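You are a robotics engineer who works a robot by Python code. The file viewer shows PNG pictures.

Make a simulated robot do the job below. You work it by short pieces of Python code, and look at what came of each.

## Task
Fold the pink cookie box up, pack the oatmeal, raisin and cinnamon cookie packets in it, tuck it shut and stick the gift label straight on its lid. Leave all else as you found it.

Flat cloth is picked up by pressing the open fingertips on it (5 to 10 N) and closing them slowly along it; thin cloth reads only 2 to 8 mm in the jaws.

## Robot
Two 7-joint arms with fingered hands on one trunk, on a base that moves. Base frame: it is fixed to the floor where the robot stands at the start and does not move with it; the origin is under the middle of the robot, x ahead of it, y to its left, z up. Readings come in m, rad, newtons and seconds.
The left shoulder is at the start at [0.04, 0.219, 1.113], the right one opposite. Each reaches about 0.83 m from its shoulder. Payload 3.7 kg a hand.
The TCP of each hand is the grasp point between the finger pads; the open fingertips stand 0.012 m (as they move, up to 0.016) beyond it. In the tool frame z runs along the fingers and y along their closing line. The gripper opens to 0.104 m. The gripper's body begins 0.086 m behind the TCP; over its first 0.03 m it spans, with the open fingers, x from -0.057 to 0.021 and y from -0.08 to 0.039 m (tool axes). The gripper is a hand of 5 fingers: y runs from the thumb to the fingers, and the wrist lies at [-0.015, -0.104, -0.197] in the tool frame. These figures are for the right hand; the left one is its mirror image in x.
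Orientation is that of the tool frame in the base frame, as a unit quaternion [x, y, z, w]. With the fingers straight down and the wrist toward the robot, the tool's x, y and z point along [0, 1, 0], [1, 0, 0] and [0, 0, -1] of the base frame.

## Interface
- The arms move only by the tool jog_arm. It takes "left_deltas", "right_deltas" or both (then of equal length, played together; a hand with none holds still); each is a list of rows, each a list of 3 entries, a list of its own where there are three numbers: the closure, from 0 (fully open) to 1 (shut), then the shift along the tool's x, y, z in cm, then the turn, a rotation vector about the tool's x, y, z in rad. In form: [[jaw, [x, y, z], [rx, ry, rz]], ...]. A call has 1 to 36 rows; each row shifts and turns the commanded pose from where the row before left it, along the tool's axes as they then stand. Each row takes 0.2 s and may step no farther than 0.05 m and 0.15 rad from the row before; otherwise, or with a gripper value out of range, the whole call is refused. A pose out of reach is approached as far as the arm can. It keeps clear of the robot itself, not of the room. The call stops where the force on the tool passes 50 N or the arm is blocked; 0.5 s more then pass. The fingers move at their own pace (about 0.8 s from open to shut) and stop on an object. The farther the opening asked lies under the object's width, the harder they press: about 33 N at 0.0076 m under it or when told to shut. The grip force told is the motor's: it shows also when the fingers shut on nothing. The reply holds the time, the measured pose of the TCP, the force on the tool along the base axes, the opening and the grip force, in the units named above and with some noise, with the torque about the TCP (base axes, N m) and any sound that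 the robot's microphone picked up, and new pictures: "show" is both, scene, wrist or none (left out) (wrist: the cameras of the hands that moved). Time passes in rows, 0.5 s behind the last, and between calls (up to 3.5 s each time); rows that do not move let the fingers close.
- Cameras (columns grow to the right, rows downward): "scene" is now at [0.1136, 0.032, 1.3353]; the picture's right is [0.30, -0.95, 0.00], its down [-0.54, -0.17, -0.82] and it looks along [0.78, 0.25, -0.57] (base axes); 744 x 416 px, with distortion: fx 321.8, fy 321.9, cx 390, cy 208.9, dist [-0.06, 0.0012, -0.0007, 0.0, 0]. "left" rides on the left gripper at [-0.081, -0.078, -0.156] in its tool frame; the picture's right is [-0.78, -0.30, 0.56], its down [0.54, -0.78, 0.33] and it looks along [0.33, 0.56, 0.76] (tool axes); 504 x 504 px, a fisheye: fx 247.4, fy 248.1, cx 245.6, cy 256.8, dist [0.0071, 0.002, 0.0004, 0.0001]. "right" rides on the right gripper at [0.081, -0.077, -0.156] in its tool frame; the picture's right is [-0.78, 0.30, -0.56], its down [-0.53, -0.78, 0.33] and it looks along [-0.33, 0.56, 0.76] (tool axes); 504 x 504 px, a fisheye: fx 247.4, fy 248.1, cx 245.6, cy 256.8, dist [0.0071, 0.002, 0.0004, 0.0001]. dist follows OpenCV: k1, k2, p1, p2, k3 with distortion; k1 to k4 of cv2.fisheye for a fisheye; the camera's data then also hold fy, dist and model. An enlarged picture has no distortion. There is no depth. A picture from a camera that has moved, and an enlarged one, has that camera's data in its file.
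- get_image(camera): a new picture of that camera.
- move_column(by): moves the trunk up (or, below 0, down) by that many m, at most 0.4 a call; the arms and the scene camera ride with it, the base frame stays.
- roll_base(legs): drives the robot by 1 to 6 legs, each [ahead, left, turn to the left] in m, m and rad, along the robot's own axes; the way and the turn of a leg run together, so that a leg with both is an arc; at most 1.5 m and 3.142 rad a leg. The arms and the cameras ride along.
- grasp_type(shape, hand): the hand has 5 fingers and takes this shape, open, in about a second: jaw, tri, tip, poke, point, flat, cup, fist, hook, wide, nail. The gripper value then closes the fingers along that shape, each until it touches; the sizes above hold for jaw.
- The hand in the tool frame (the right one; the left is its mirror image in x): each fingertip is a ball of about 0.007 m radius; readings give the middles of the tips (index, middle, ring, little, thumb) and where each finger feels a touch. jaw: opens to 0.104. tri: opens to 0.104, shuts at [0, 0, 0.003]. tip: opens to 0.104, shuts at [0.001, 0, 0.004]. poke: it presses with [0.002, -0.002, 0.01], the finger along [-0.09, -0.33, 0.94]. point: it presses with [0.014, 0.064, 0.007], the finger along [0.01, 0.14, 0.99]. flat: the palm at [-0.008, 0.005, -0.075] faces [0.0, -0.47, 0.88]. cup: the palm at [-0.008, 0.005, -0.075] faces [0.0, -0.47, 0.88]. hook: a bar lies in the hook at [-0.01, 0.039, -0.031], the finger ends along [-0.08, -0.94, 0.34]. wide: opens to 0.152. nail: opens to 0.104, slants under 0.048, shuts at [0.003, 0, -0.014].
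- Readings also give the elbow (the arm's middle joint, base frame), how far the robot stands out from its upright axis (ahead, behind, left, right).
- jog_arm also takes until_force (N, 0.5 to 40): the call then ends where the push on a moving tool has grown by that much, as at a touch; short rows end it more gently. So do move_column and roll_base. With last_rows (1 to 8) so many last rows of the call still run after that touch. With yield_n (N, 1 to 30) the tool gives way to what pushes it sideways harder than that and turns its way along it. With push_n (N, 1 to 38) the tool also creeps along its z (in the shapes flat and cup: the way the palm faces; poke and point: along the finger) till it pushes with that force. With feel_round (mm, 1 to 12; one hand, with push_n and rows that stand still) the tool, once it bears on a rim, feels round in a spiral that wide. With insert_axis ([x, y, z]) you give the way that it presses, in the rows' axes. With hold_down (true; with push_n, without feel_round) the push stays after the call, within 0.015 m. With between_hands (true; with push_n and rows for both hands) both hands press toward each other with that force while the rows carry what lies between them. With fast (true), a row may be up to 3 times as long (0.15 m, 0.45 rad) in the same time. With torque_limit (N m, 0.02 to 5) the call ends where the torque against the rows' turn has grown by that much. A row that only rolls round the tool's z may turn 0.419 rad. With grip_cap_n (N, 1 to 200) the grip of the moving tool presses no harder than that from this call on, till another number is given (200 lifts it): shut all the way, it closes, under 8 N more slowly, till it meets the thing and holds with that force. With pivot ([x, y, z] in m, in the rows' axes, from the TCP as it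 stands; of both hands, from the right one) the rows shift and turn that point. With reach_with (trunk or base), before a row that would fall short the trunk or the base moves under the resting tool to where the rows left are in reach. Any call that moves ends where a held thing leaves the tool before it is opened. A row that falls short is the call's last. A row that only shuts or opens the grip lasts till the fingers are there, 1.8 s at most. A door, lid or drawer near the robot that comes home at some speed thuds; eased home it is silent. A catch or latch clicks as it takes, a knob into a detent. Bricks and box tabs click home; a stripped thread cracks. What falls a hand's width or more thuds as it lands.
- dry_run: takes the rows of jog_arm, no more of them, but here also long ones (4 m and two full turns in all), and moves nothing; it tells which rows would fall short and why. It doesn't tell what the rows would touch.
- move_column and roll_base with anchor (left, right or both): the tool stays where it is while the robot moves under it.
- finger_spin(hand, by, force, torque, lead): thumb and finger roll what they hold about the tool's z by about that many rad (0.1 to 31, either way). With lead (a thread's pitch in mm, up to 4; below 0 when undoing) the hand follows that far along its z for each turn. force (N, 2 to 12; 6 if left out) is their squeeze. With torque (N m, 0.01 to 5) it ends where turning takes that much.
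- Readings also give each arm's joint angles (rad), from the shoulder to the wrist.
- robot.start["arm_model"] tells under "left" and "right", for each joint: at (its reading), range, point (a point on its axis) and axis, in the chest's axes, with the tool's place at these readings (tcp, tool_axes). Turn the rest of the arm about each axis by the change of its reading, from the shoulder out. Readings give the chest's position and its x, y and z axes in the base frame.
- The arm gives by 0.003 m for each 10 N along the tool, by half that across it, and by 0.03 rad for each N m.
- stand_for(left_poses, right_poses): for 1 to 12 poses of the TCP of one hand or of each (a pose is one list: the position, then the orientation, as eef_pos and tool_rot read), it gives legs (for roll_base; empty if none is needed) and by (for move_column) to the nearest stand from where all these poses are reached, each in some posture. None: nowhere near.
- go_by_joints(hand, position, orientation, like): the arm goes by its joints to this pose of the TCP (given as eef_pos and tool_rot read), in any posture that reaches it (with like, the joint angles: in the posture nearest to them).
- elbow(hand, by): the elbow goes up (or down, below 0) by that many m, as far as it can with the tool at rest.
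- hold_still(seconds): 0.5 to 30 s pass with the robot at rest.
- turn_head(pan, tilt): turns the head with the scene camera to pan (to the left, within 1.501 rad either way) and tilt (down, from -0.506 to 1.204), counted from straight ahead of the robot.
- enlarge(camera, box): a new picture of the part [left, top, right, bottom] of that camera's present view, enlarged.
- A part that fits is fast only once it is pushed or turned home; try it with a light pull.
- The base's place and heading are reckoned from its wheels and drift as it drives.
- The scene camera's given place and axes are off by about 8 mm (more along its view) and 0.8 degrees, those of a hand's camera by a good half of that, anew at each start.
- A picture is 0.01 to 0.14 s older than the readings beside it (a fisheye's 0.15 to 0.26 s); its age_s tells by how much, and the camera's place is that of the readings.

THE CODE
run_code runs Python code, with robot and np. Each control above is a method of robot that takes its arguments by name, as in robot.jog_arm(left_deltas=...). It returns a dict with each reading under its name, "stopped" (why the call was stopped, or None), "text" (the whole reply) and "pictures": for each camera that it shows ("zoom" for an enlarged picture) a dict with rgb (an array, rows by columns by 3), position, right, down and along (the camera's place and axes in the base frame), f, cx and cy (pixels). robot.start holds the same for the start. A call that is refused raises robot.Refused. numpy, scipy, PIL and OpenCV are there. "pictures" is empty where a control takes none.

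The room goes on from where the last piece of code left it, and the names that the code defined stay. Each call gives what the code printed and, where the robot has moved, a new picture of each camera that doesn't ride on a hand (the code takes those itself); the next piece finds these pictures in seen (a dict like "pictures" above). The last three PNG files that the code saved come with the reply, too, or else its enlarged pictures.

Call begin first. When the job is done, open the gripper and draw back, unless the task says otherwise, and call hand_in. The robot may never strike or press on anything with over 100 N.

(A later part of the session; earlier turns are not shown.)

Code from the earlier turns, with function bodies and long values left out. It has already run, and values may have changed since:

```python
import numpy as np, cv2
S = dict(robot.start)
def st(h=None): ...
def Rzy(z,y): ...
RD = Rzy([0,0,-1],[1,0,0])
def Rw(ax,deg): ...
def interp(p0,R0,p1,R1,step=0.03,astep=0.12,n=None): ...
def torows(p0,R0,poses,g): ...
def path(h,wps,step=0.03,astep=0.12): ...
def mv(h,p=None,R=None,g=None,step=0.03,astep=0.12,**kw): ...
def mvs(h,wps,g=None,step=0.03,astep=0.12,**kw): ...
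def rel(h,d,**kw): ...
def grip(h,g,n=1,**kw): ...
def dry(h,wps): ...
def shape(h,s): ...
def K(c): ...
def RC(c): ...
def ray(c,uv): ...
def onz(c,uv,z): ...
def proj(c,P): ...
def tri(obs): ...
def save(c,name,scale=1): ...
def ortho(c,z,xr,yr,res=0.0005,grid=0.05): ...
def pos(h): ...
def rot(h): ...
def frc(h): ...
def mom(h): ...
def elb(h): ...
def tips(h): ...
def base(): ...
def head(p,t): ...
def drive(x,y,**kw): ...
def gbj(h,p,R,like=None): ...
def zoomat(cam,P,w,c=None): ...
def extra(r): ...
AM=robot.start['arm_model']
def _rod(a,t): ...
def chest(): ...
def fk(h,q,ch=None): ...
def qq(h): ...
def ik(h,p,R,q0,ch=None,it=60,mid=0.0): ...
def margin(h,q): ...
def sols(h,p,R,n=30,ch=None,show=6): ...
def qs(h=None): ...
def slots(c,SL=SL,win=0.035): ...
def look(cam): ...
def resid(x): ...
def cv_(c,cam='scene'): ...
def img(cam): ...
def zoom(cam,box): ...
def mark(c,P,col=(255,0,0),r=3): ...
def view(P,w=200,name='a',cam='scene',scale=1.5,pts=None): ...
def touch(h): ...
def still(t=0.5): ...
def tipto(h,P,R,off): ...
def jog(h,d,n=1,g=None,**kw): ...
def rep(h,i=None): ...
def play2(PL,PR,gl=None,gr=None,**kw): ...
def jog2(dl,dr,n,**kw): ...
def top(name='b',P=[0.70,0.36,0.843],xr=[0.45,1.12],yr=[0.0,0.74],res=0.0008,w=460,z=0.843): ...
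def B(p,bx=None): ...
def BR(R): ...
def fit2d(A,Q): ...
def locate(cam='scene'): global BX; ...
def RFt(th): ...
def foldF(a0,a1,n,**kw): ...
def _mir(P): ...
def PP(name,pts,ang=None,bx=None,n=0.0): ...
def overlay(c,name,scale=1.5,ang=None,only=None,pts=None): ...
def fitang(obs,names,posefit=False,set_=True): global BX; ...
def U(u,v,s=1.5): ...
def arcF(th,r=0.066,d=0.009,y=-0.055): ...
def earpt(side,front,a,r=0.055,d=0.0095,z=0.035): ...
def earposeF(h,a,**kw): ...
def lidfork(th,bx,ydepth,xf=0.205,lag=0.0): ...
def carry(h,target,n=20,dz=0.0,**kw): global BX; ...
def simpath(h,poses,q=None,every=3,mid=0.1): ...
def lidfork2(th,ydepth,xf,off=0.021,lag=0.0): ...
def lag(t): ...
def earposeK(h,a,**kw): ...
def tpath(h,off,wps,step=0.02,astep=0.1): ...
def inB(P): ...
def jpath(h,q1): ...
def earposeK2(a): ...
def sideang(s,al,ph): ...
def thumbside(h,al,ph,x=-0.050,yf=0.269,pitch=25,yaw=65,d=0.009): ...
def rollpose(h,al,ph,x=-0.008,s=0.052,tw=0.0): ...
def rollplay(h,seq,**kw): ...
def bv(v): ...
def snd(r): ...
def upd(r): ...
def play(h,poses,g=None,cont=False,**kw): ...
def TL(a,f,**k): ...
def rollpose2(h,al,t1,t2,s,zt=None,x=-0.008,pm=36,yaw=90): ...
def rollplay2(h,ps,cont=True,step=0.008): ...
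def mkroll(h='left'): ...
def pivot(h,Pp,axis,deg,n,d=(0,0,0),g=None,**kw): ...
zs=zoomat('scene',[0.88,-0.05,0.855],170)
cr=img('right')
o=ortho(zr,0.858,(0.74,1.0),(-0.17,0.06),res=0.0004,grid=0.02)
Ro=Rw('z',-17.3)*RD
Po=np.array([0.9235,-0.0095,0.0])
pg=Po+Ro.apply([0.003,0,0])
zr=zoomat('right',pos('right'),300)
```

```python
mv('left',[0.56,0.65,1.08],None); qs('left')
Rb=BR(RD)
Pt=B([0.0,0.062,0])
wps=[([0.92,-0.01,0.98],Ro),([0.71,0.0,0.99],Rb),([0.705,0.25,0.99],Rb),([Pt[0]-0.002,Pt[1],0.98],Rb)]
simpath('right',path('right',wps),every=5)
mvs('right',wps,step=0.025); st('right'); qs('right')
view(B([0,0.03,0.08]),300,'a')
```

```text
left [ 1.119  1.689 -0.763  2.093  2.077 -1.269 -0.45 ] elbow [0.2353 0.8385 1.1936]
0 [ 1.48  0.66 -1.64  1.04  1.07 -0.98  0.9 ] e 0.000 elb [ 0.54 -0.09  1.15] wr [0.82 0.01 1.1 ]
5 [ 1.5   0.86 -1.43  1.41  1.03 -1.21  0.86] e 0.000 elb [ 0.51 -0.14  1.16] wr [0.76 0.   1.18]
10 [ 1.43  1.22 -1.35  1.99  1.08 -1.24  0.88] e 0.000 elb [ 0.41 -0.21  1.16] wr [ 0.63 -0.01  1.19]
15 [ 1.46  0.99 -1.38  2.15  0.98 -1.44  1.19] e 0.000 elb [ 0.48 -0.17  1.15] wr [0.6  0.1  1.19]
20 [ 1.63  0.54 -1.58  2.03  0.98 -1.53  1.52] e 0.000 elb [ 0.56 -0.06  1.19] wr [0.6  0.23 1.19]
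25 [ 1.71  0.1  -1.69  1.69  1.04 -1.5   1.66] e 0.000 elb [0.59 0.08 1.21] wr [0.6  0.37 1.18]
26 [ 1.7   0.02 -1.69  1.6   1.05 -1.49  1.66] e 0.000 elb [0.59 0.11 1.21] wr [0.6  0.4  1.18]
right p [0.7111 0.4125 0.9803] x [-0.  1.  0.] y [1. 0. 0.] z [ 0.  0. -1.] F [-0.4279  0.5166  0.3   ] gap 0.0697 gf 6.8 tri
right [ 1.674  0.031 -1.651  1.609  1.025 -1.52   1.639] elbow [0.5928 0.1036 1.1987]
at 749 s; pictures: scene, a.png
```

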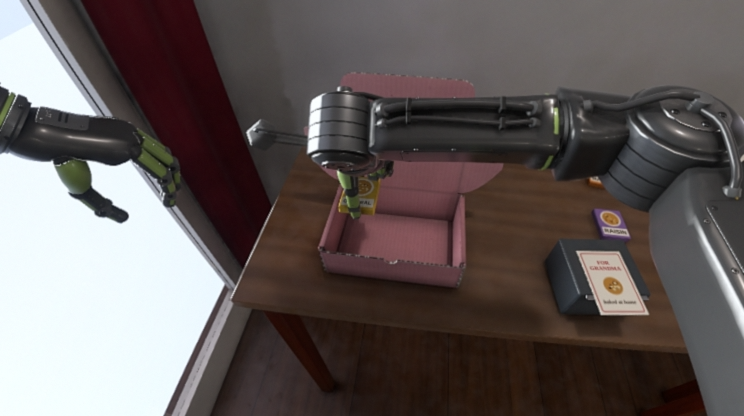

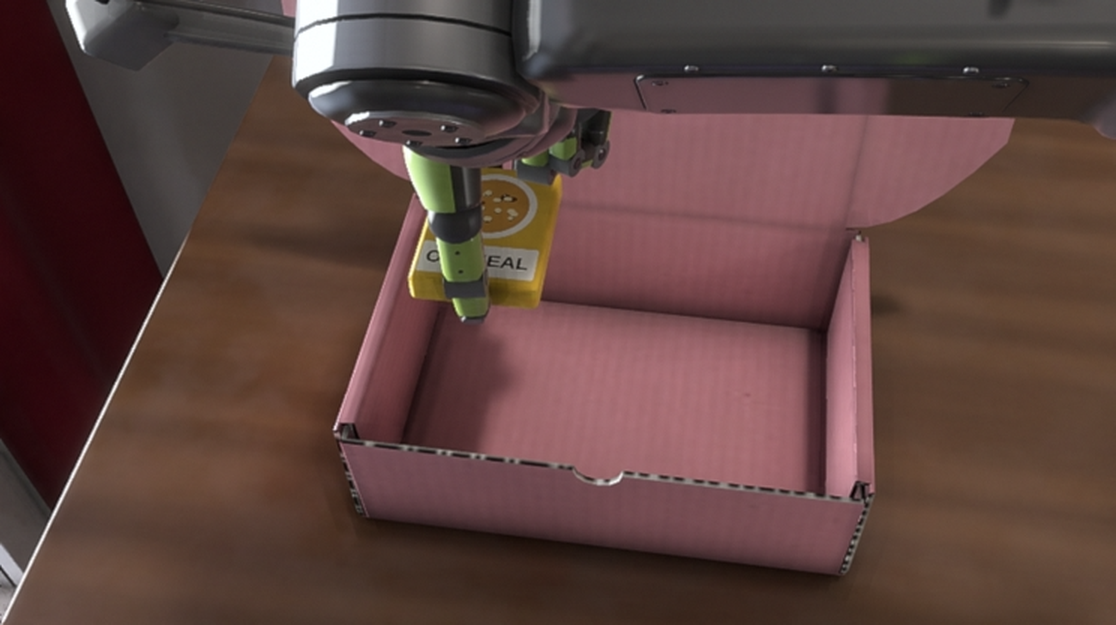

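```python
def place(yb,xb=0.0):
    Pt=B([xb,yb,0]); Rb=BR(RD)
    mv('right',[Pt[0],Pt[1],0.935],Rb,step=0.02)
    r=mv('right',[Pt[0],Pt[1],0.868],Rb,step=0.01,until_force=3); rep('right')
    if r['stopped']: return False
    mv('right',[Pt[0],Pt[1],0.854],Rb,step=0.002,until_force=2); rep('right'); st('right')
    return True
ok=place(0.062)
view(B([0,0.03,0.04]),220,'a'); zr=zoomat('right',pos('right'),300); save(zr,'b',1.5)
```

```text
right p [0.7101 0.4108 0.8682] F [ 0.5  0.6 -0.7] tip [[0.7534, 0.4199, 0.8644], [0.6679, 0.4101, 0.8653]] right: [[0.0085, 0.0391, 0.0042], [-0.0088, 0.039, 0.0043], -, -, [-0.0008, -0.0358, 0.0033]]
stopped: stopped in row 8 (right hand): the force on the tool changed by as much as was asked; the commanded 
right p [0.711  0.4118 0.8538] F [-0.7 -0.1  0.8] tip [[0.7544, 0.4204, 0.85], [0.6688, 0.4117, 0.8509]] right: [[0.0093, 0.0386, 0.0038], [-0.0076, 0.0401, 0.0038], -, -, [0.0007, -0.0362, 0.0027]]
right p [0.711  0.4118 0.8538] x [ 0.01  1.   -0.  ] y [ 1.   -0.01 -0.  ] z [-0. -0. -1.] F [-0.7104 -0.1239  0.8   ] gap 0.0713 gf 7.0 tri
STOPPED: stopped in row 8 (right hand): the force on the tool changed by as much as was asked; the commanded pose now lies on the row's line, as far along as the tool got
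at 755 s; pictures: scene, a.png, b.png
```

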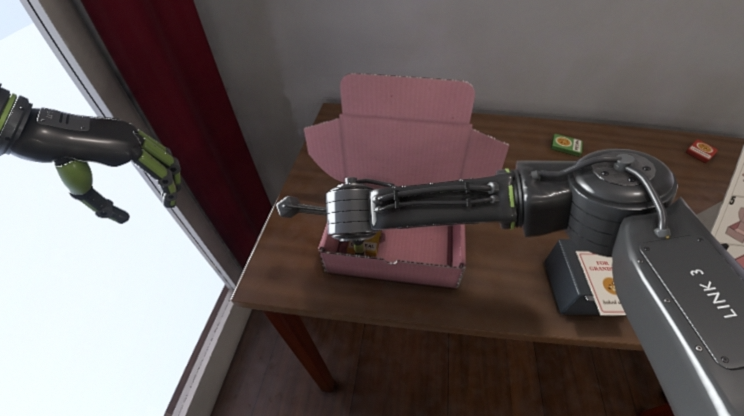

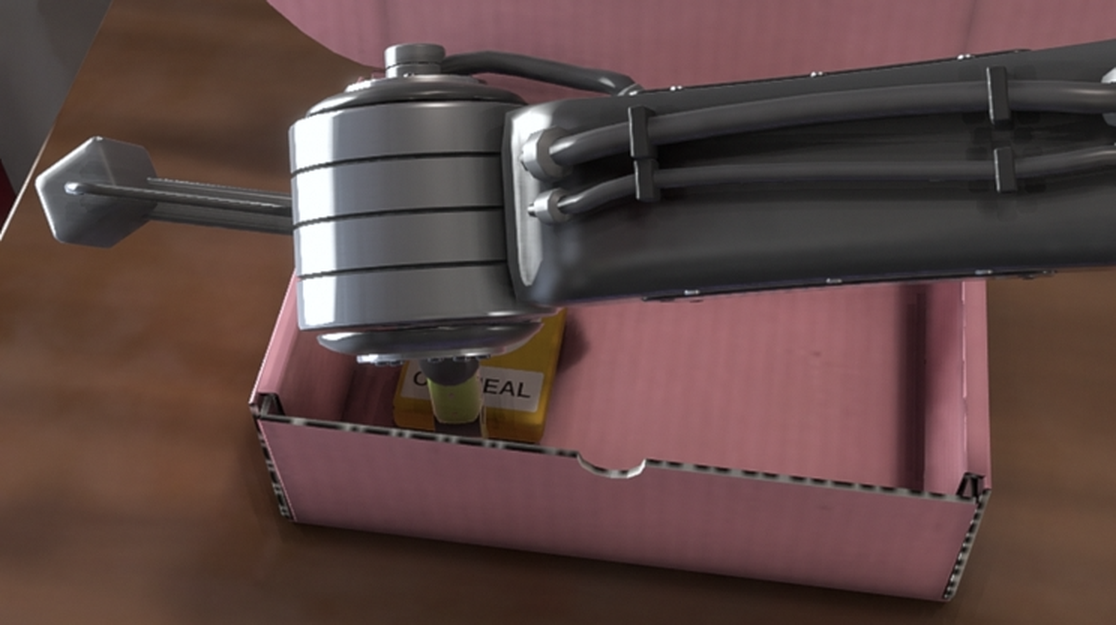

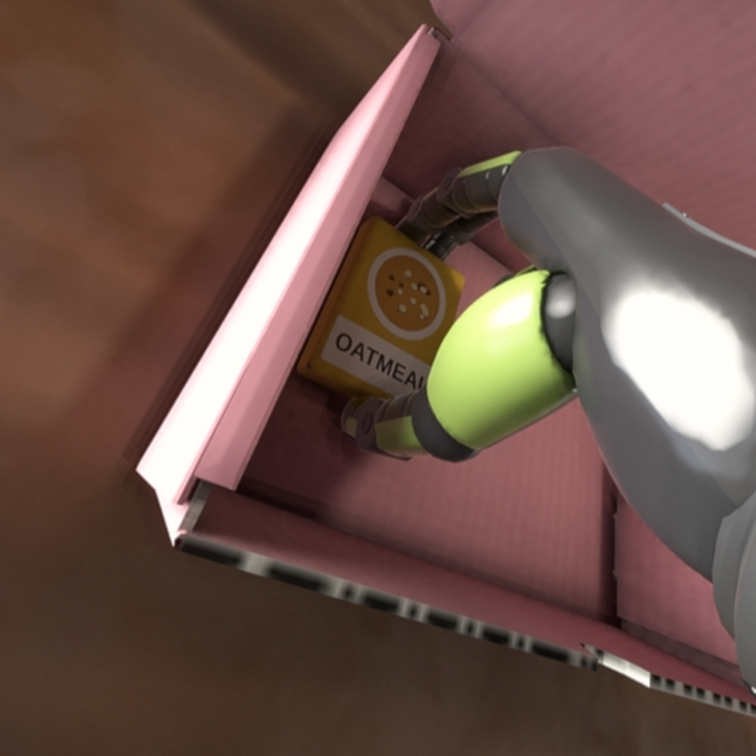

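```python
jog('right',[0,0,0.0008]); grip('right',0.14,3); rep('right')
p=pos('right'); mv('right',[p[0],p[1],0.99],Rb,step=0.015,until_force=4); rep('right')
Rr_=Rw('z',0)*RD; Pr=np.array([0.8135,-0.093,0])
mvs('right',[([0.705,0.25,1.0],Rb),([0.71,0.0,1.0],Rb),([Pr[0],Pr[1],0.99],Rr_),([Pr[0],Pr[1],0.93],Rr_)],g=0.08); rep('right'); qs('right')
view(B([0,0.0,0.04]),220,'a'); zr=zoomat('right',[0.815,-0.095,0.855],300); save(zr,'b',1.5)
o=ortho(zr,0.855,(0.70,0.90),(-0.17,0.02),res=0.0003,grid=0.02); save(o,'c')
```

```text
right p [0.713  0.413  0.8554] F [0.9 0.1 0.4] tip [[0.7627, 0.4207, 0.8505], [0.66, 0.4137, 0.8524]] 
right p [0.712  0.4133 0.9923] F [ 0.1 -0.5 -0.8] tip [[0.7617, 0.4215, 0.9875], [0.659, 0.4135, 0.9892]] 
right p [ 0.8149 -0.0937  0.9272] F [-0.2  0.4  0.4] tip [[0.8645, -0.0855, 0.9226], [0.7585, -0.0949, 0.9245]] 
right [ 1.536  1.161 -1.649  1.501  1.278 -0.864  0.487] elbow [ 0.4296 -0.1961  1.1589]
at 768 s; pictures: scene, a.png, b.png, c.png
```

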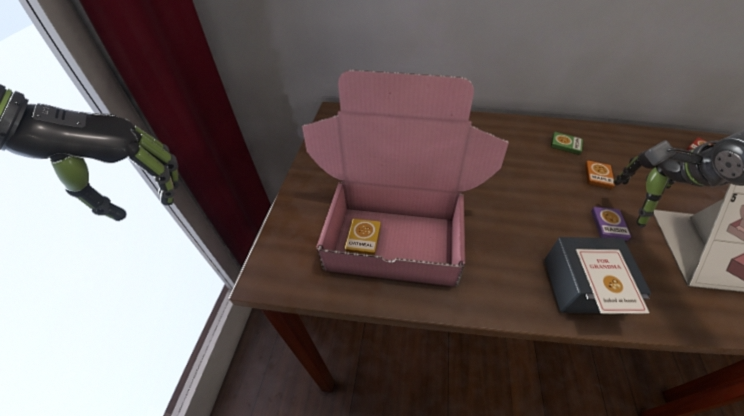

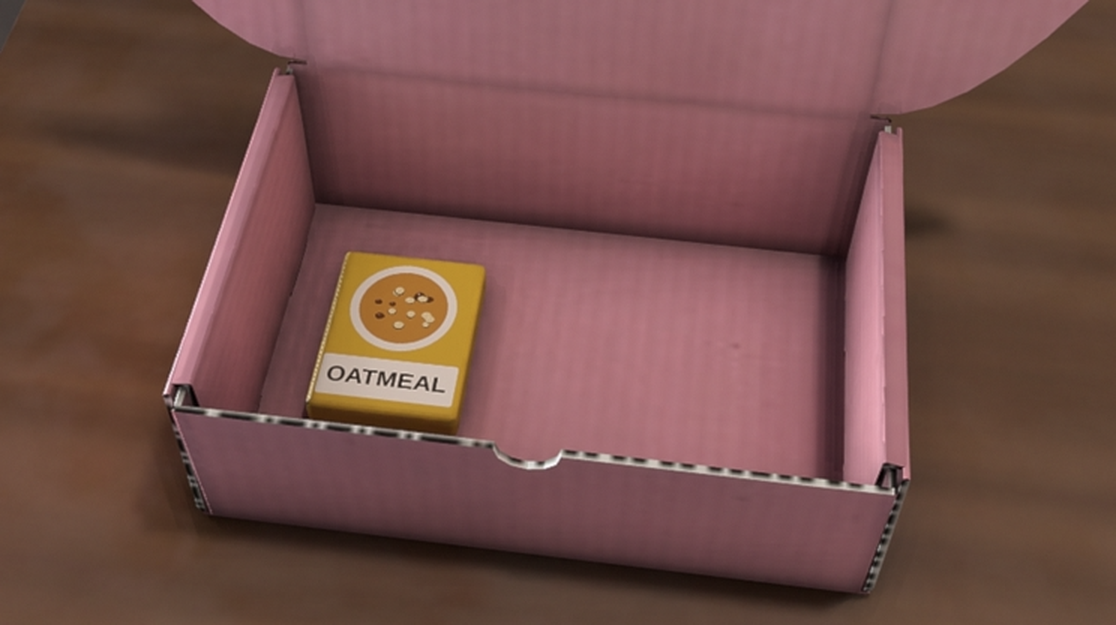

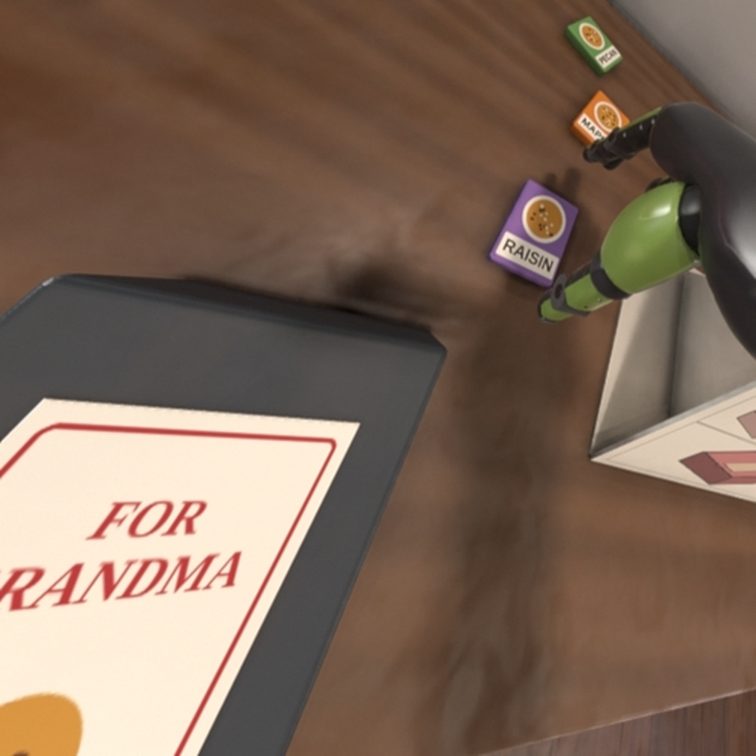

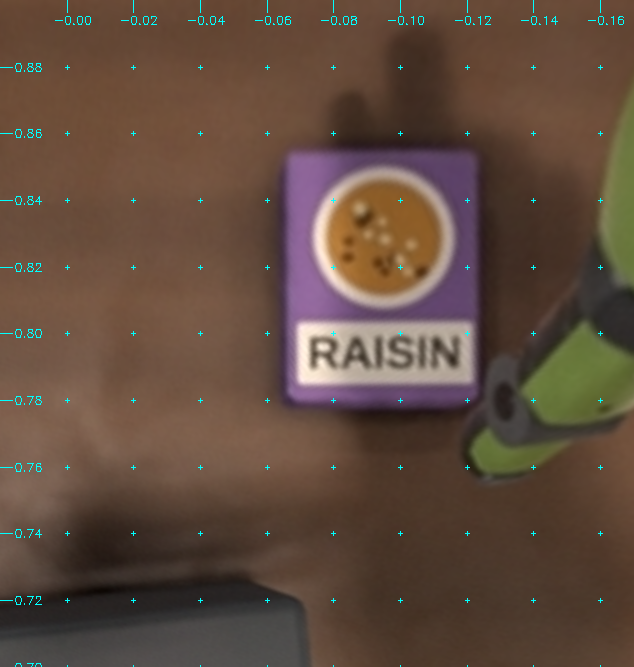

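```python
def pick(P,R,g0=0.05):
    mv('right',[P[0],P[1],0.872],R,g=g0,step=0.015,until_force=4); rep('right')
    mv('right',[P[0],P[1],0.8525],R,step=0.003,until_force=3); rep('right')
    grip('right',1.0,1,grip_cap_n=8); grip('right',1.0,3); st('right'); print(touch('right'))
    jog('right',[0,0,0.03],4); st('right')
pick([0.8145,-0.0945],Rr_)
if 0.066<S['right_finger_gap']<0.076:
    Pt=B([0.0,0.001,0])
    mvs('right',[([0.815,-0.094,0.99],Rr_),([0.71,0.0,1.0],Rb),([0.705,0.25,0.99],Rb),([Pt[0]-0.002,Pt[1],0.97],Rb)],step=0.025); st('right')
view(B([0,0.0,0.08]),260,'a'); zr=zoomat('right',pos('right'),300); save(zr,'b',1.5)
```

```text
right p [ 0.8154 -0.0947  0.8724] F [ 0.2 -0.4 -0.4] tip [[0.8674, -0.0864, 0.8679], [0.7582, -0.0951, 0.8689]] 
right p [ 0.8135 -0.0936  0.8535] F [-0.1 -0.5  0.6] tip [[0.8655, -0.0858, 0.8491], [0.7563, -0.0934, 0.8499]] 
right p [ 0.8135 -0.0934  0.8536] x [0.01 1.   0.  ] y [ 1.   -0.01  0.  ] z [ 0.  0. -1.] F [ 0.5382 -0.0188 -0.7   ] gap 0.081 gf 8.5 tri
right_touch: [-, [-0.0091, 0.0392, 0.0039], -, -, [0.0001, -0.0369, 0.0038]]
right p [ 0.8145 -0.0954  0.8838] x [0.01 1.   0.  ] y [ 1.   -0.01  0.  ] z [ 0.  0. -1.] F [ 0.1291  1.036  -0.3   ] gap 0.0804 gf 8.2 tri
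at 776 s; pictures: scene, a.png, b.png
```

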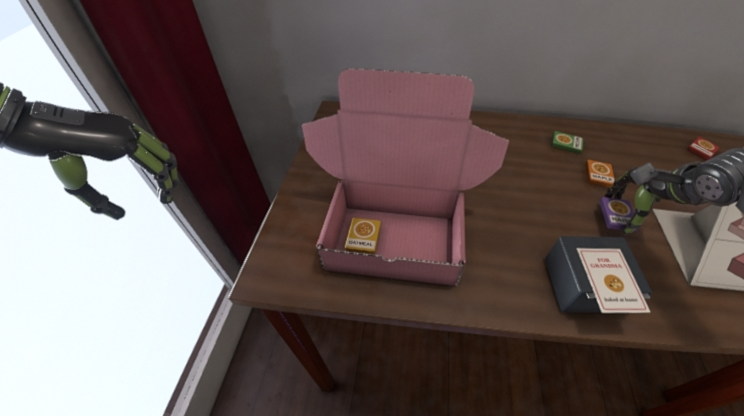

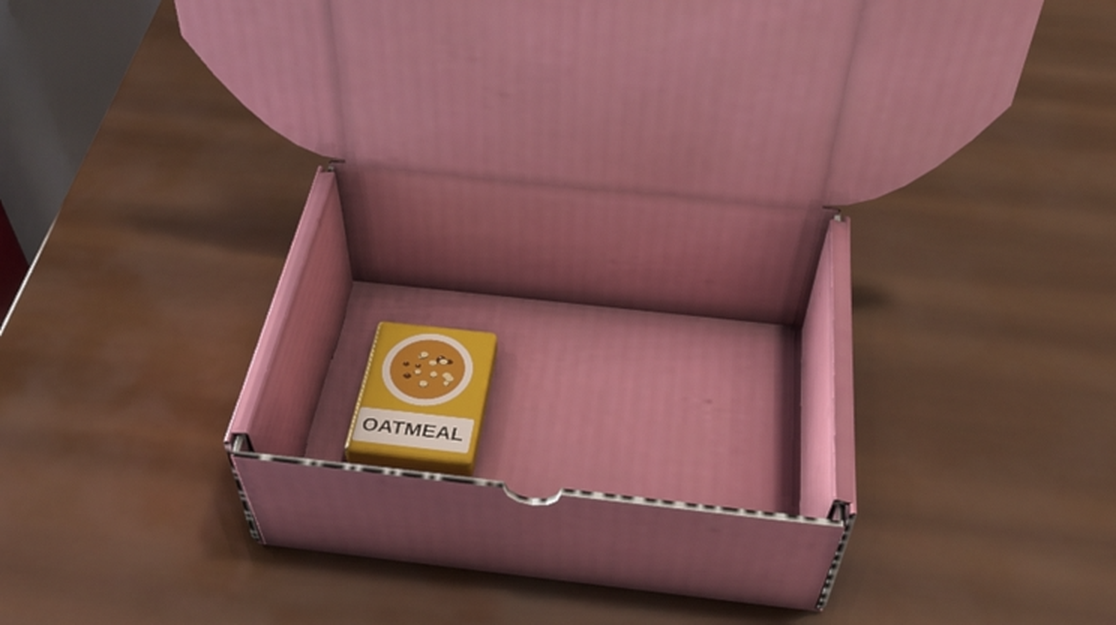

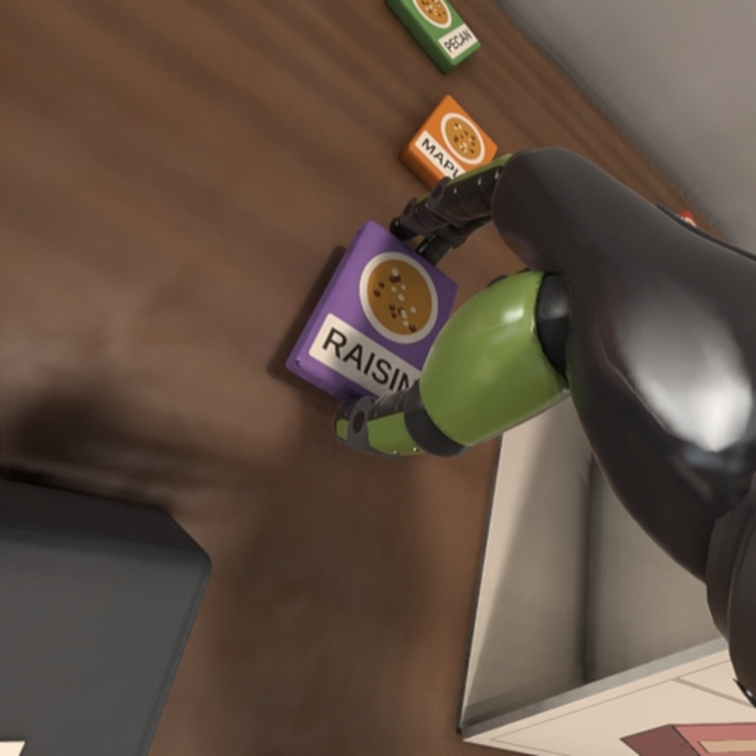

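```python
print(np.array(S['right_fingertips']))
o=ortho(zr,0.8855,(0.74,0.90),(-0.17,-0.02),res=0.0003,grid=0.02); save(o,'c')
mv('right',[0.8145,-0.0945,0.853],Rr_,step=0.004,until_force=2.5); rep('right')
grip('right',0.1,3); rep('right')
zr=zoomat('right',pos('right'),300);o=ortho(zr,0.855,(0.74,0.90),(-0.17,-0.02),res=0.0003,grid=0.02); save(o,'b')
```

```text
[[ 0.0094  0.0503  0.005 ]
 [-0.0088  0.0435  0.0036]
 [-0.0251 -0.005  -0.0651]
 [-0.0378 -0.0058 -0.0696]
 [ 0.0003 -0.0414  0.0038]]
right p [ 0.8137 -0.0934  0.8548] F [-0.6  0.3  2.1] tip [[0.8641, -0.0842, 0.85], [0.7723, -0.093, 0.8508]] right: [-, [-0.0087, 0.0385, 0.0038], -, -, [-0.0002, -0.0367, 0.0044]]
right p [ 0.8118 -0.0943  0.8534] F [-0.1  0.6  0.8] tip [[0.8623, -0.086, 0.8479], [0.7578, -0.0935, 0.8502]]
at 781 s; pictures: scene, c.png, b.png
```

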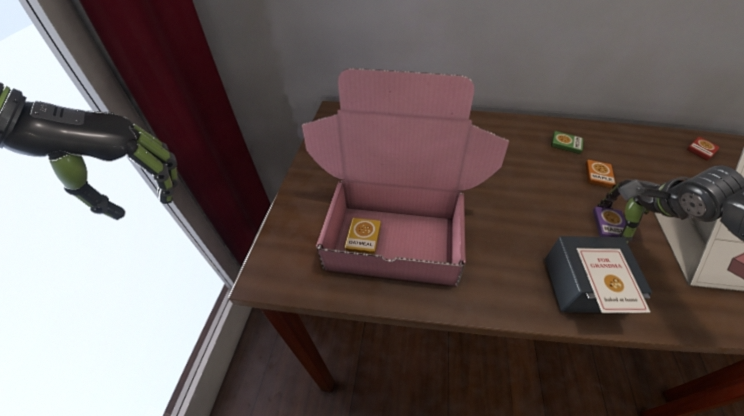

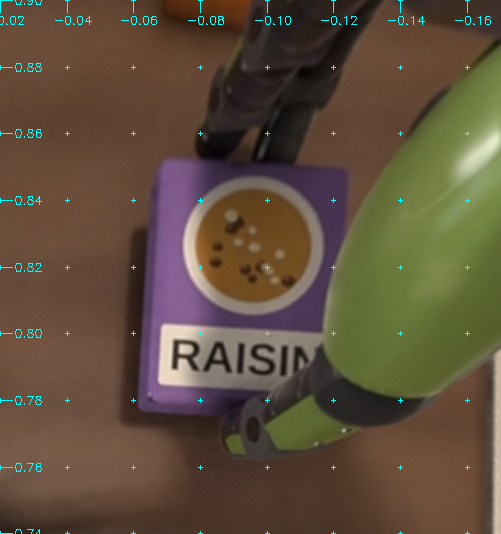

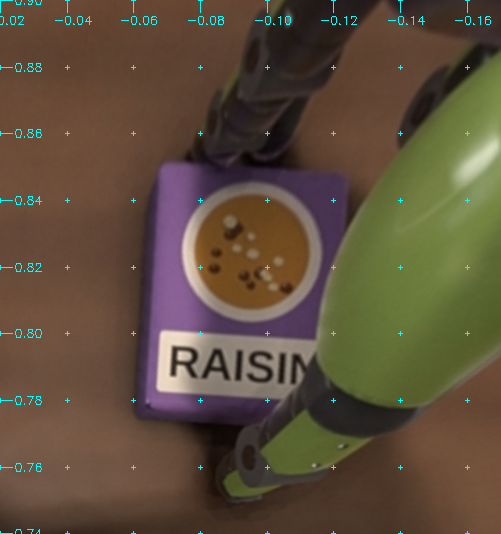

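```python
Rr_=Rw('z',-4)*RD
mv('right',[0.8125,-0.0935,0.858],Rr_,g=0.08); mv('right',[0.8125,-0.0935,0.8545],Rr_,g=0.08); grip('right',0.17,2); rep('right')
grip('right',1.0,1,grip_cap_n=8); grip('right',1.0,3); st('right'); print(touch('right')); print(np.array(S['right_fingertips']))
jog('right',[0,0,0.03],4); st('right'); print(touch('right'))
zr=zoomat('right',pos('right'),300); save(zr,'a',1.5)
```

```text
right p [ 0.8104 -0.0923  0.8551] F [-0.7  0.2  0.3] tip [[0.8621, -0.087, 0.8509], [0.7593, -0.089, 0.8526]] 
right p [ 0.8104 -0.0923  0.855 ] x [0.07 1.   0.  ] y [ 1.   -0.07  0.  ] z [ 0.  0. -1.] F [ 0.2745 -0.1211  0.    ] gap 0.0696 gf 7.6 tri
right_touch: [[0.0086, 0.0367, 0.004], [-0.0089, 0.0381, 0.0037], -, -, [-0.001, -0.0383, 0.0026]]
[[ 0.0094  0.042   0.0044]
 [-0.0086  0.043   0.0041]
 [-0.025  -0.0054 -0.0654]
 [-0.037  -0.0065 -0.0705]
 [ 0.0003 -0.0434  0.0028]]
right p [ 0.8108 -0.0919  0.8868] x [0.07 1.   0.  ] y [ 1.   -0.07  0.  ] z [ 0.  0. -1.] F [ 0.2853 -0.3444 -0.8   ] gap 0.0696 gf 7.8 tri
right_touch: [[0.0092, 0.0369, 0.0038], [-0.0087, 0.0375, 0.0039], -, -, [0.0, -0.0386, 0.003]]
at 788 s; pictures: scene, a.png
```

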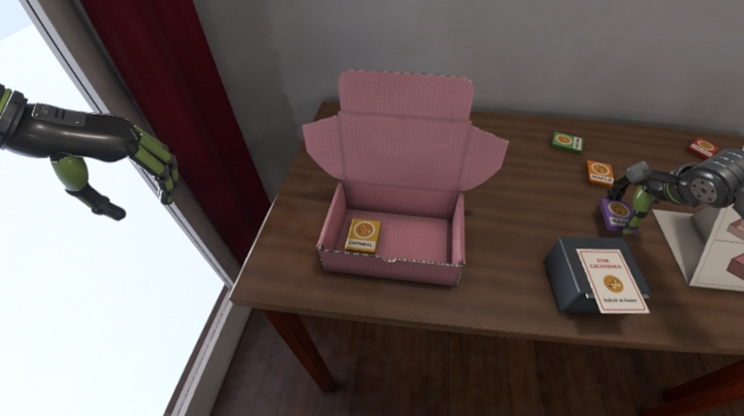

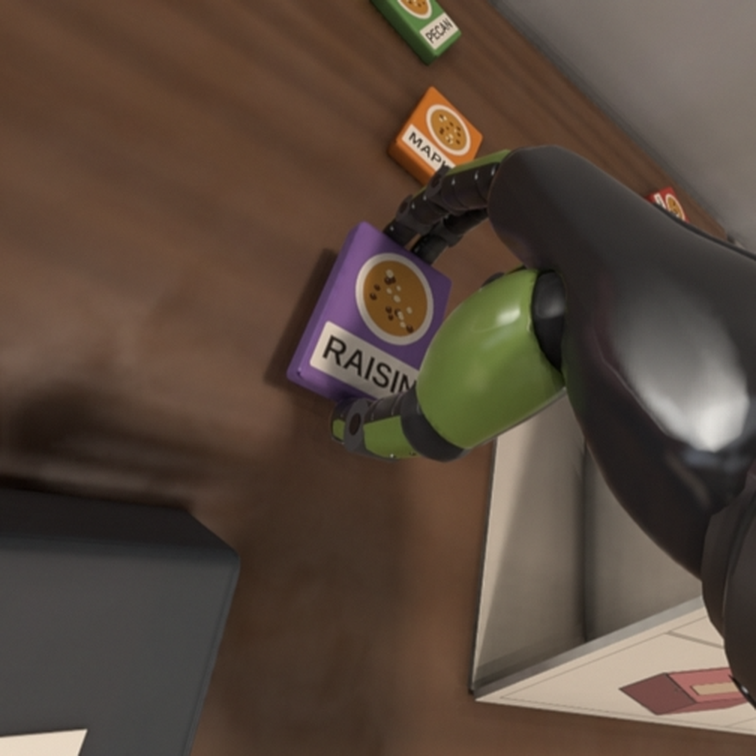

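```python
Pt=B([0.0,0.001,0])
mvs('right',[([0.812,-0.093,0.99],Rr_),([0.71,0.0,1.0],Rb),([0.705,0.25,0.99],Rb),([Pt[0]-0.002,Pt[1],0.97],Rb)],step=0.025); st('right')
ok=place(0.001,0.001)
zr=zoomat('right',pos('right'),300); save(zr,'b',1.5)
```

```text
right p [0.713  0.352  0.9678] x [0.01 1.   0.  ] y [ 1.   -0.01  0.  ] z [ 0.  0. -1.] F [-0.8019 -0.0835 -0.8   ] gap 0.0695 gf 8.0 tri
right p [0.7128 0.3519 0.8666] F [ 0.3 -0.5 -0.8] tip [[0.7548, 0.3614, 0.8621], [0.6693, 0.353, 0.864]] right: [[0.0096, 0.0383, 0.0033], [-0.0096, 0.0378, 0.0047], -, -, [0.0007, -0.0376, 0.0027]]
stopped: stopped in row 7 (right hand): the force on the tool changed by as much as was asked; the commanded 
right p [0.7137 0.3504 0.8566] F [-0.3  0.8  1.8] tip [[0.7557, 0.3599, 0.8521], [0.6702, 0.3515, 0.854]] right: [[0.0088, 0.0381, 0.0037], [-0.009, 0.0379, 0.004], -, -, [0.0008, -0.0384, 0.003]]
right p [0.7137 0.3504 0.8566] x [-0.  1.  0.] y [ 1.  0. -0.] z [-0.  0. -1.] F [-0.3068  0.7911  1.8   ] gap 0.0708 gf 8.1 tri
STOPPED: stopped in row 7 (right hand): the force on the tool changed by as much as was asked; the commanded pose now lies on the row's line, as far along as the tool got
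at 801 s; pictures: scene, b.png
```

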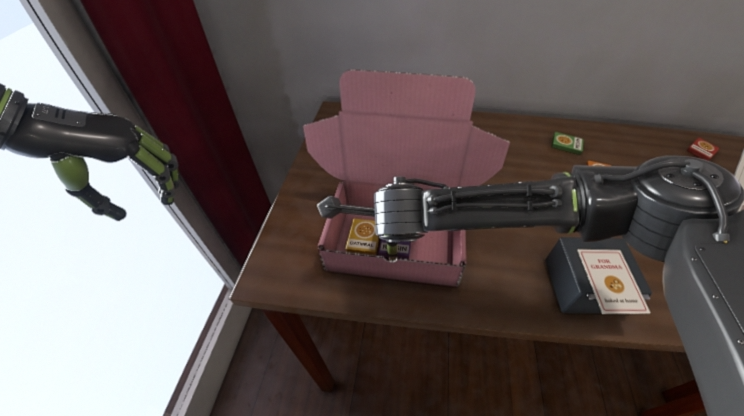

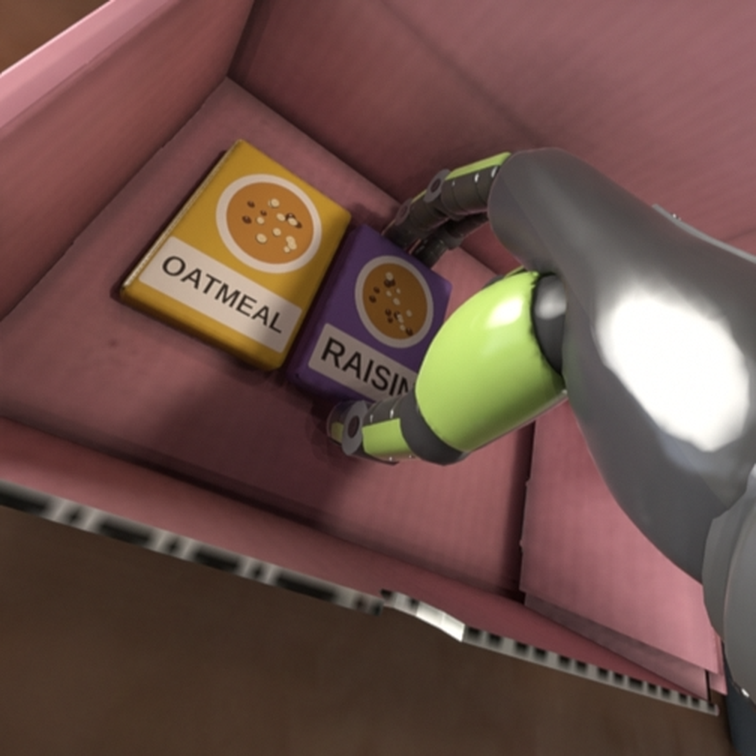

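```python
grip('right',0.14,3); rep('right')
p=pos('right'); mv('right',[p[0],p[1],0.93],Rb,step=0.015,until_force=4); rep('right')
mv('right',B([0.0,-0.02,0.12]),Rb); 
z1=view(B([-0.03,-0.113,0.0]),110,'a',cam='right'); z2=view(B([0.0,0.113,0.0]),130,'b',cam='right')
```

```text
right p [0.7137 0.3503 0.8563] F [0.2 0.4 0.6] tip [[0.7663, 0.3583, 0.8524], [0.6609, 0.3501, 0.8536]] 
right p [0.7109 0.3507 0.9329] F [-0.  -0.3  0.7] tip [[0.7634, 0.3587, 0.929], [0.6581, 0.3505, 0.9302]]
at 807 s; pictures: scene, a.png, b.png
```

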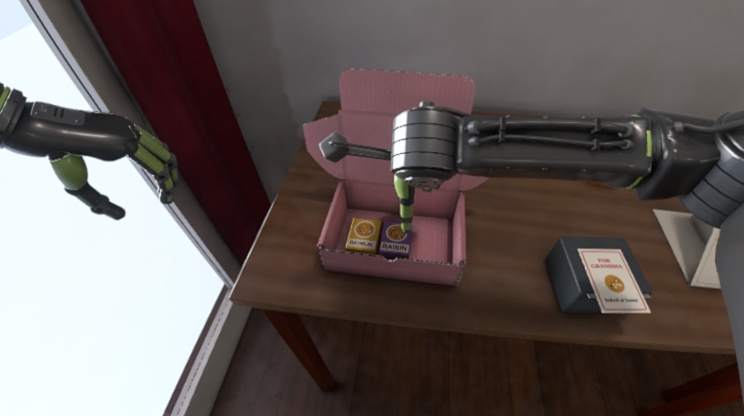

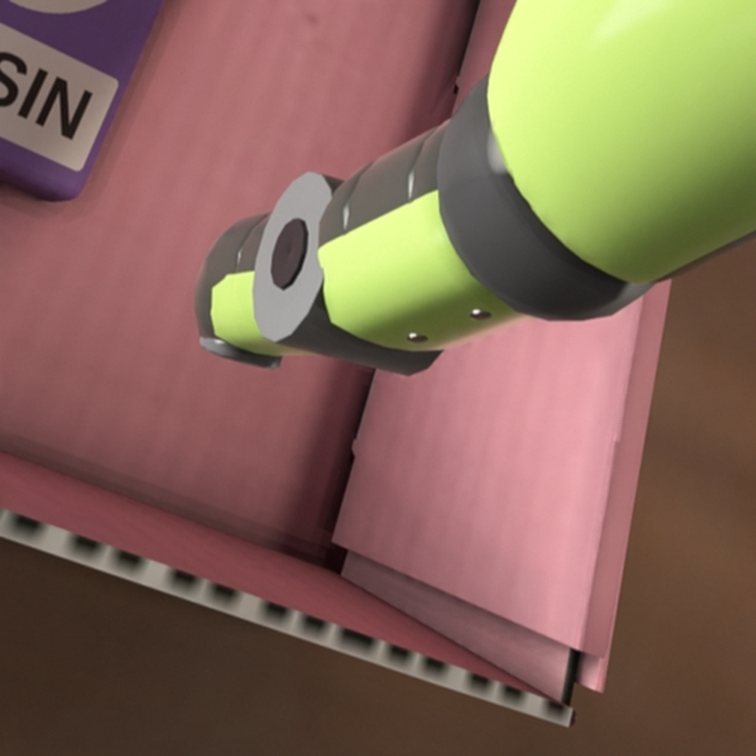

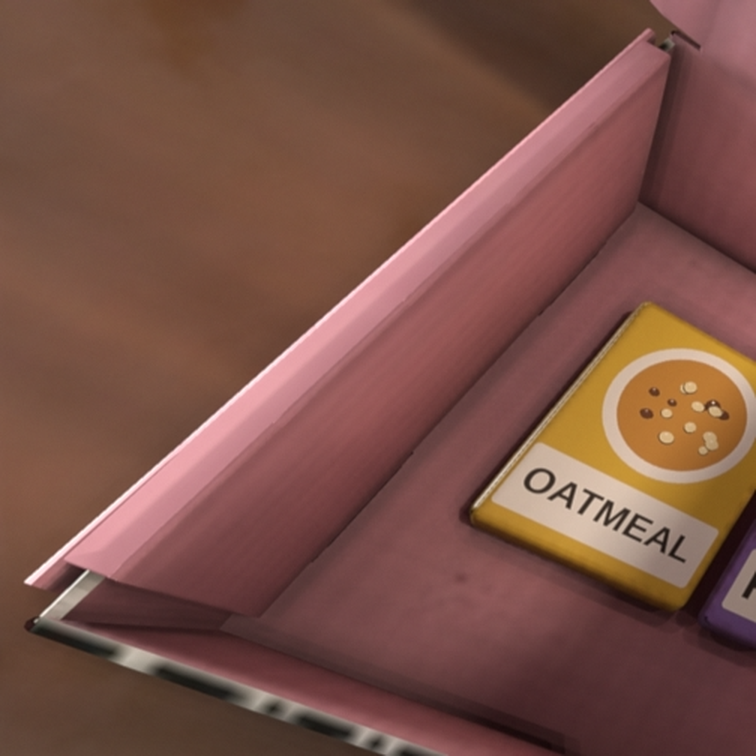

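```python
print(inB(onz(z1,U(333,543),0.8435)),inB(onz(z1,U(353,446),0.843)),inB(onz(z1,U(456,90),0.843)))
print(inB(onz(z2,U(258,617),0.8435)),inB(onz(z2,U(413,452),0.843)),inB(onz(z2,U(541,313),0.843)))
mvs('right',[([0.70,0.30,1.0],Rb),([0.66,0.05,1.04],Rb),([0.60,-0.05,1.08],Rb)]); qs('right')
c=head(-0.7,0.65); save(c,'a',1.5)
zc=view([1.125,-0.454,0.855],90,'b')
```

```text
[-0.0712 -0.1145  0.0005] [-0.0538 -0.113   0.    ] [ 0.0254 -0.1134  0.    ]
[-0.0709  0.1121  0.0005] [-0.0246  0.1118  0.    ] [0.0256 0.1117 0.    ]
right [ 1.841  1.63  -1.367  2.285  1.463 -1.438  0.675] elbow [ 0.287  -0.2328  1.1696]
at 812 s; pictures: scene, a.png, b.png
```

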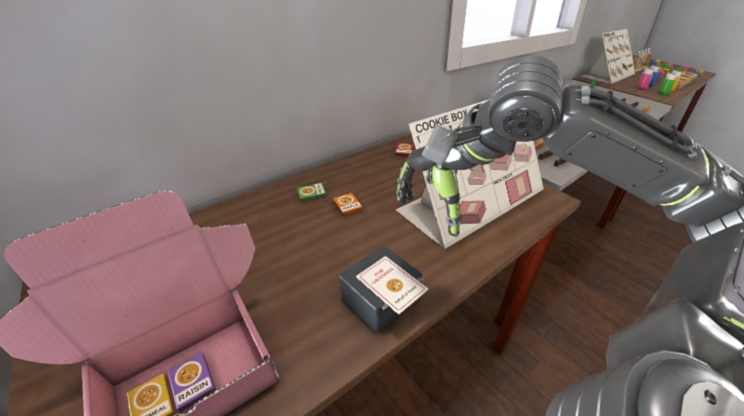

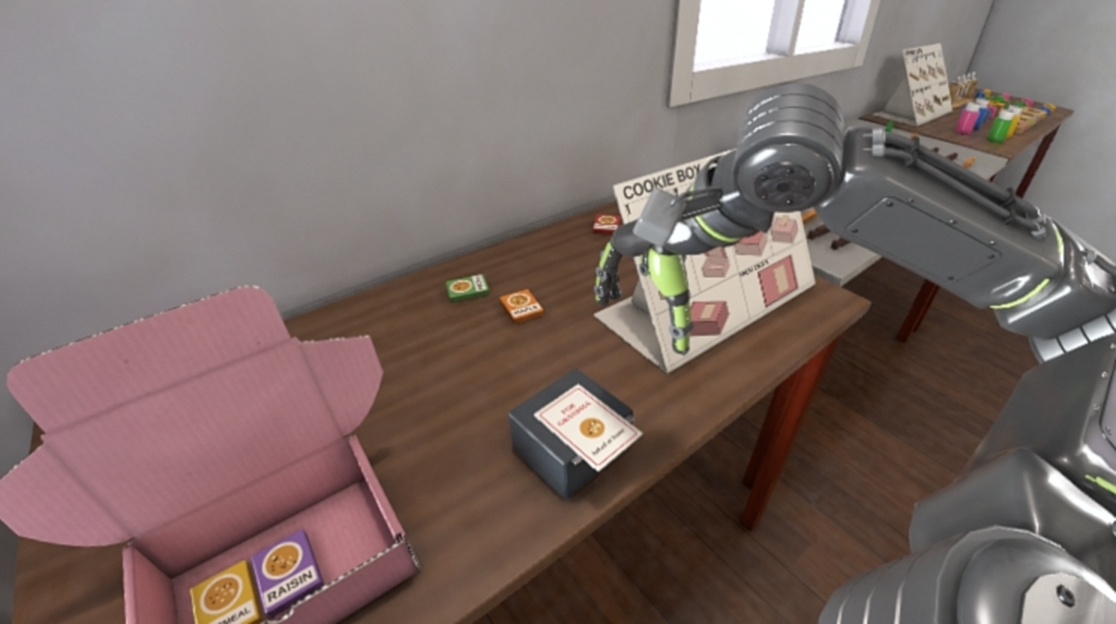

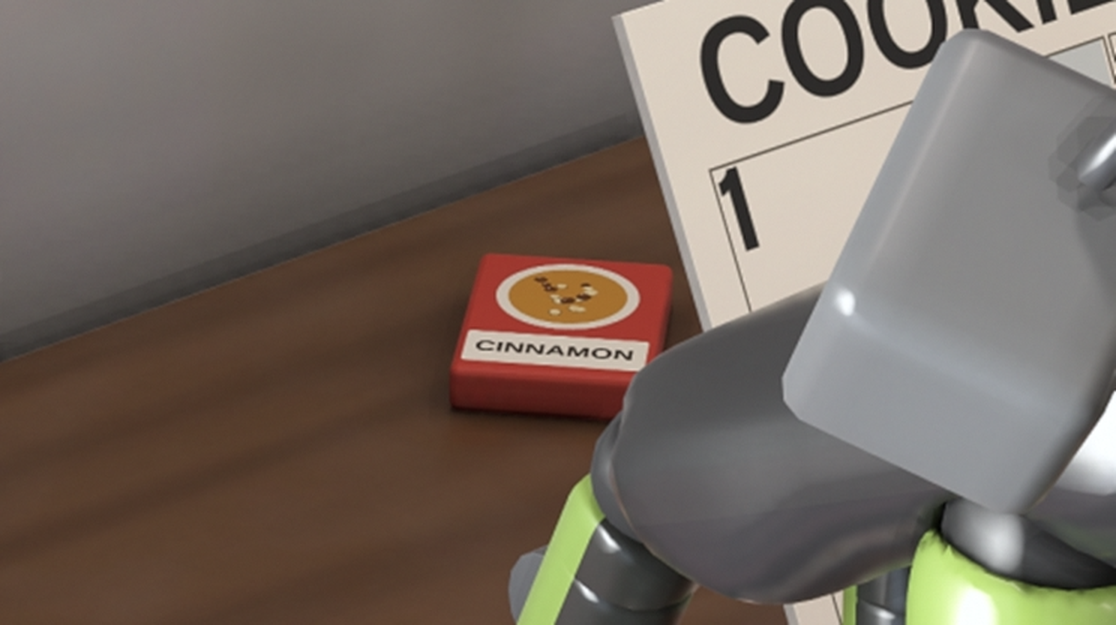

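```python
for uv in [(484,255),(671,266),(452,372),(568,297)]: print(onz(zc,U(*uv),0.855))
print(S['text'])
mv('right',[0.52,0.05,0.98],None); qs('right')
c=head(-0.9,0.6); save(c,'a',2)
```

```text
[ 1.1719 -0.4615  0.855 ]
[ 1.1321 -0.501   0.855 ]
[ 1.1193 -0.407   0.855 ]
[ 1.1353 -0.4635  0.855 ]
clock: 812.3
left_eef_pos: [0.2487, 0.8183, 1.0809]
left_tool_rot: [0.85, 0.528, 0.0, -0.001]
left_contact_force: [-0.9, 0.5, 0.1]
left_moment: [0.02, 0.0, 0.04]
left_finger_gap: 0.0401
left_gripper_force: 0.0
left_shape: jaw
left_fingertips: [[-0.0066, 0.0271, 0.0044], [0.011, 0.0281, 0.0046], [0.0285, 0.0273, -0.0003], [0.0422, 0.0285, -0.0115], [0.0, -0.0284, 0.0026]]
left_joint angles: [1.107, 1.681, -0.73, 2.084, 2.079, -1.292, -0.44]
left_elbow: [-0.1169, 0.8653, 1.1896]
right_eef_pos: [0.5728, 0.1968, 1.0815]
right_tool_rot: [0.541, 0.841, -0.002, 0.003]
right_contact_force: [0.2, 0.6, 0.3]
right_moment: [0.02, -0.03, 0.01]
right_finger_gap: 0.0896
right_gripper_force: 0.0
right_shape: tri
right_fingertips: [[0.0079, 0.0526, 0.0038], [-0.0089, 0.052, 0.0044], [-0.0248, -0.0069, -0.0548], [-0.0369, -0.008, -0.0622], [0.0, -0.0528, 0.0028]]
right_joint angles: [1.841, 1.63, -1.367, 2.285, 1.463, -1.438, 0.677]
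right_elbow: [0.356, -0.0985, 1.1678]
trunk travel left (down, up): [-0.401, 0.07]
robot x, y, heading: [0.0906, 0.3658, 0.436]
stands out: [0.437, 0.344, 0.602, 0.603]
chest position: [0.091, 0.3686, 1.1631]
chest axes: [[0.9031, 0.4294, -0.0001], [-0.4294, 0.9031, 0.0], [0.0001, 0.0001, 1.0]]
head pan, tilt: [-0.698, 0.651]
right [ 1.775  1.669 -1.405  2.513  1.36  -1.389  0.881] elbow [ 0.274  -0.2342  1.1652]
at 814 s; pictures: scene, a.png
```

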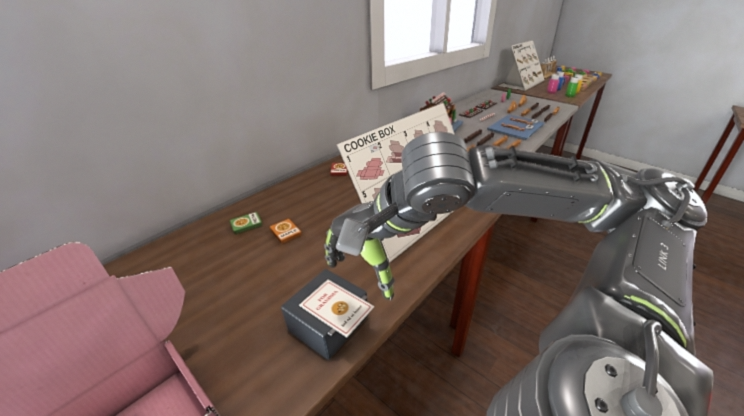

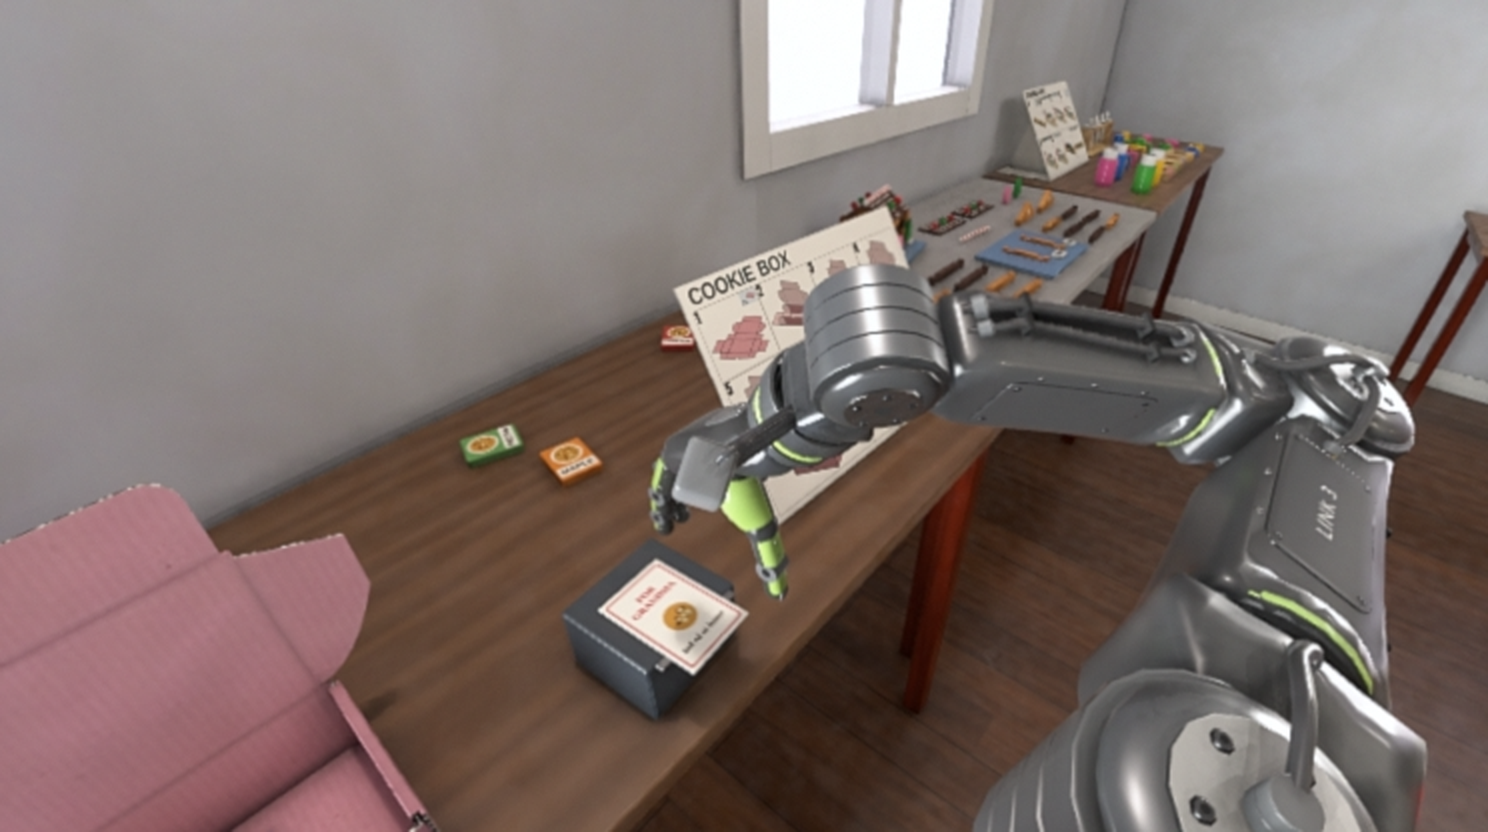

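```python
c=head(0.0,1.2); save(c,'a',1.5); ch_=c
Rl=Rw('z',-110)*RD
wps=[([0.47,0.66,1.03],Rw('z',-80)*RD),([0.45,0.64,1.0],Rl)]
simpath('left',path('left',wps),every=3)
print(AM['left']['range'],AM['right']['range'])
t,Rr,pts,_=fk('left',qq('left')); print(pts)
```

```text
0 [ 1.11  1.75 -0.8   2.1   2.17 -1.27 -0.62] e 0.000 elb [0.22 0.83 1.2 ] wr [0.49 0.75 1.27]
3 [ 1.21  1.87 -1.02  2.14  2.32 -1.34 -1.04] e 0.000 elb [0.19 0.82 1.2 ] wr [0.47 0.76 1.24]
6 [ 1.25  1.83 -1.13  2.15  2.34 -1.46 -1.31] e 0.000 elb [0.2  0.83 1.19] wr [0.48 0.76 1.22]
9 [ 1.21  1.74 -1.14  2.17  2.31 -1.56 -1.5 ] e 0.000 elb [0.22 0.83 1.19] wr [0.5  0.73 1.2 ]
[[-1.15192, 2.96706], [-0.40143, 2.56563], [-2.56563, 2.56563], [0.03491, 2.51327], [-2.86234, 2.86234], [-2.00713, 2.00713], [-3.00197, 3.00197]] [[-1.15192, 2.96706], [-0.40143, 2.56563], [-2.56563, 2.56563], [0.03491, 2.51327], [-2.86234, 2.86234], [-2.00713, 2.00713], [-3.00197, 3.00197]]
[[0.2665 0.4501 1.164 ]
 [0.2645 0.5185 1.1641]
 [0.2525 0.6128 1.169 ]
 [0.2429 0.8348 1.1878]
 [0.3309 0.8155 1.2203]
 [0.5035 0.7358 1.2797]
 [0.5245 0.7106 1.2355]]
at 816 s; pictures: scene, a.png
```

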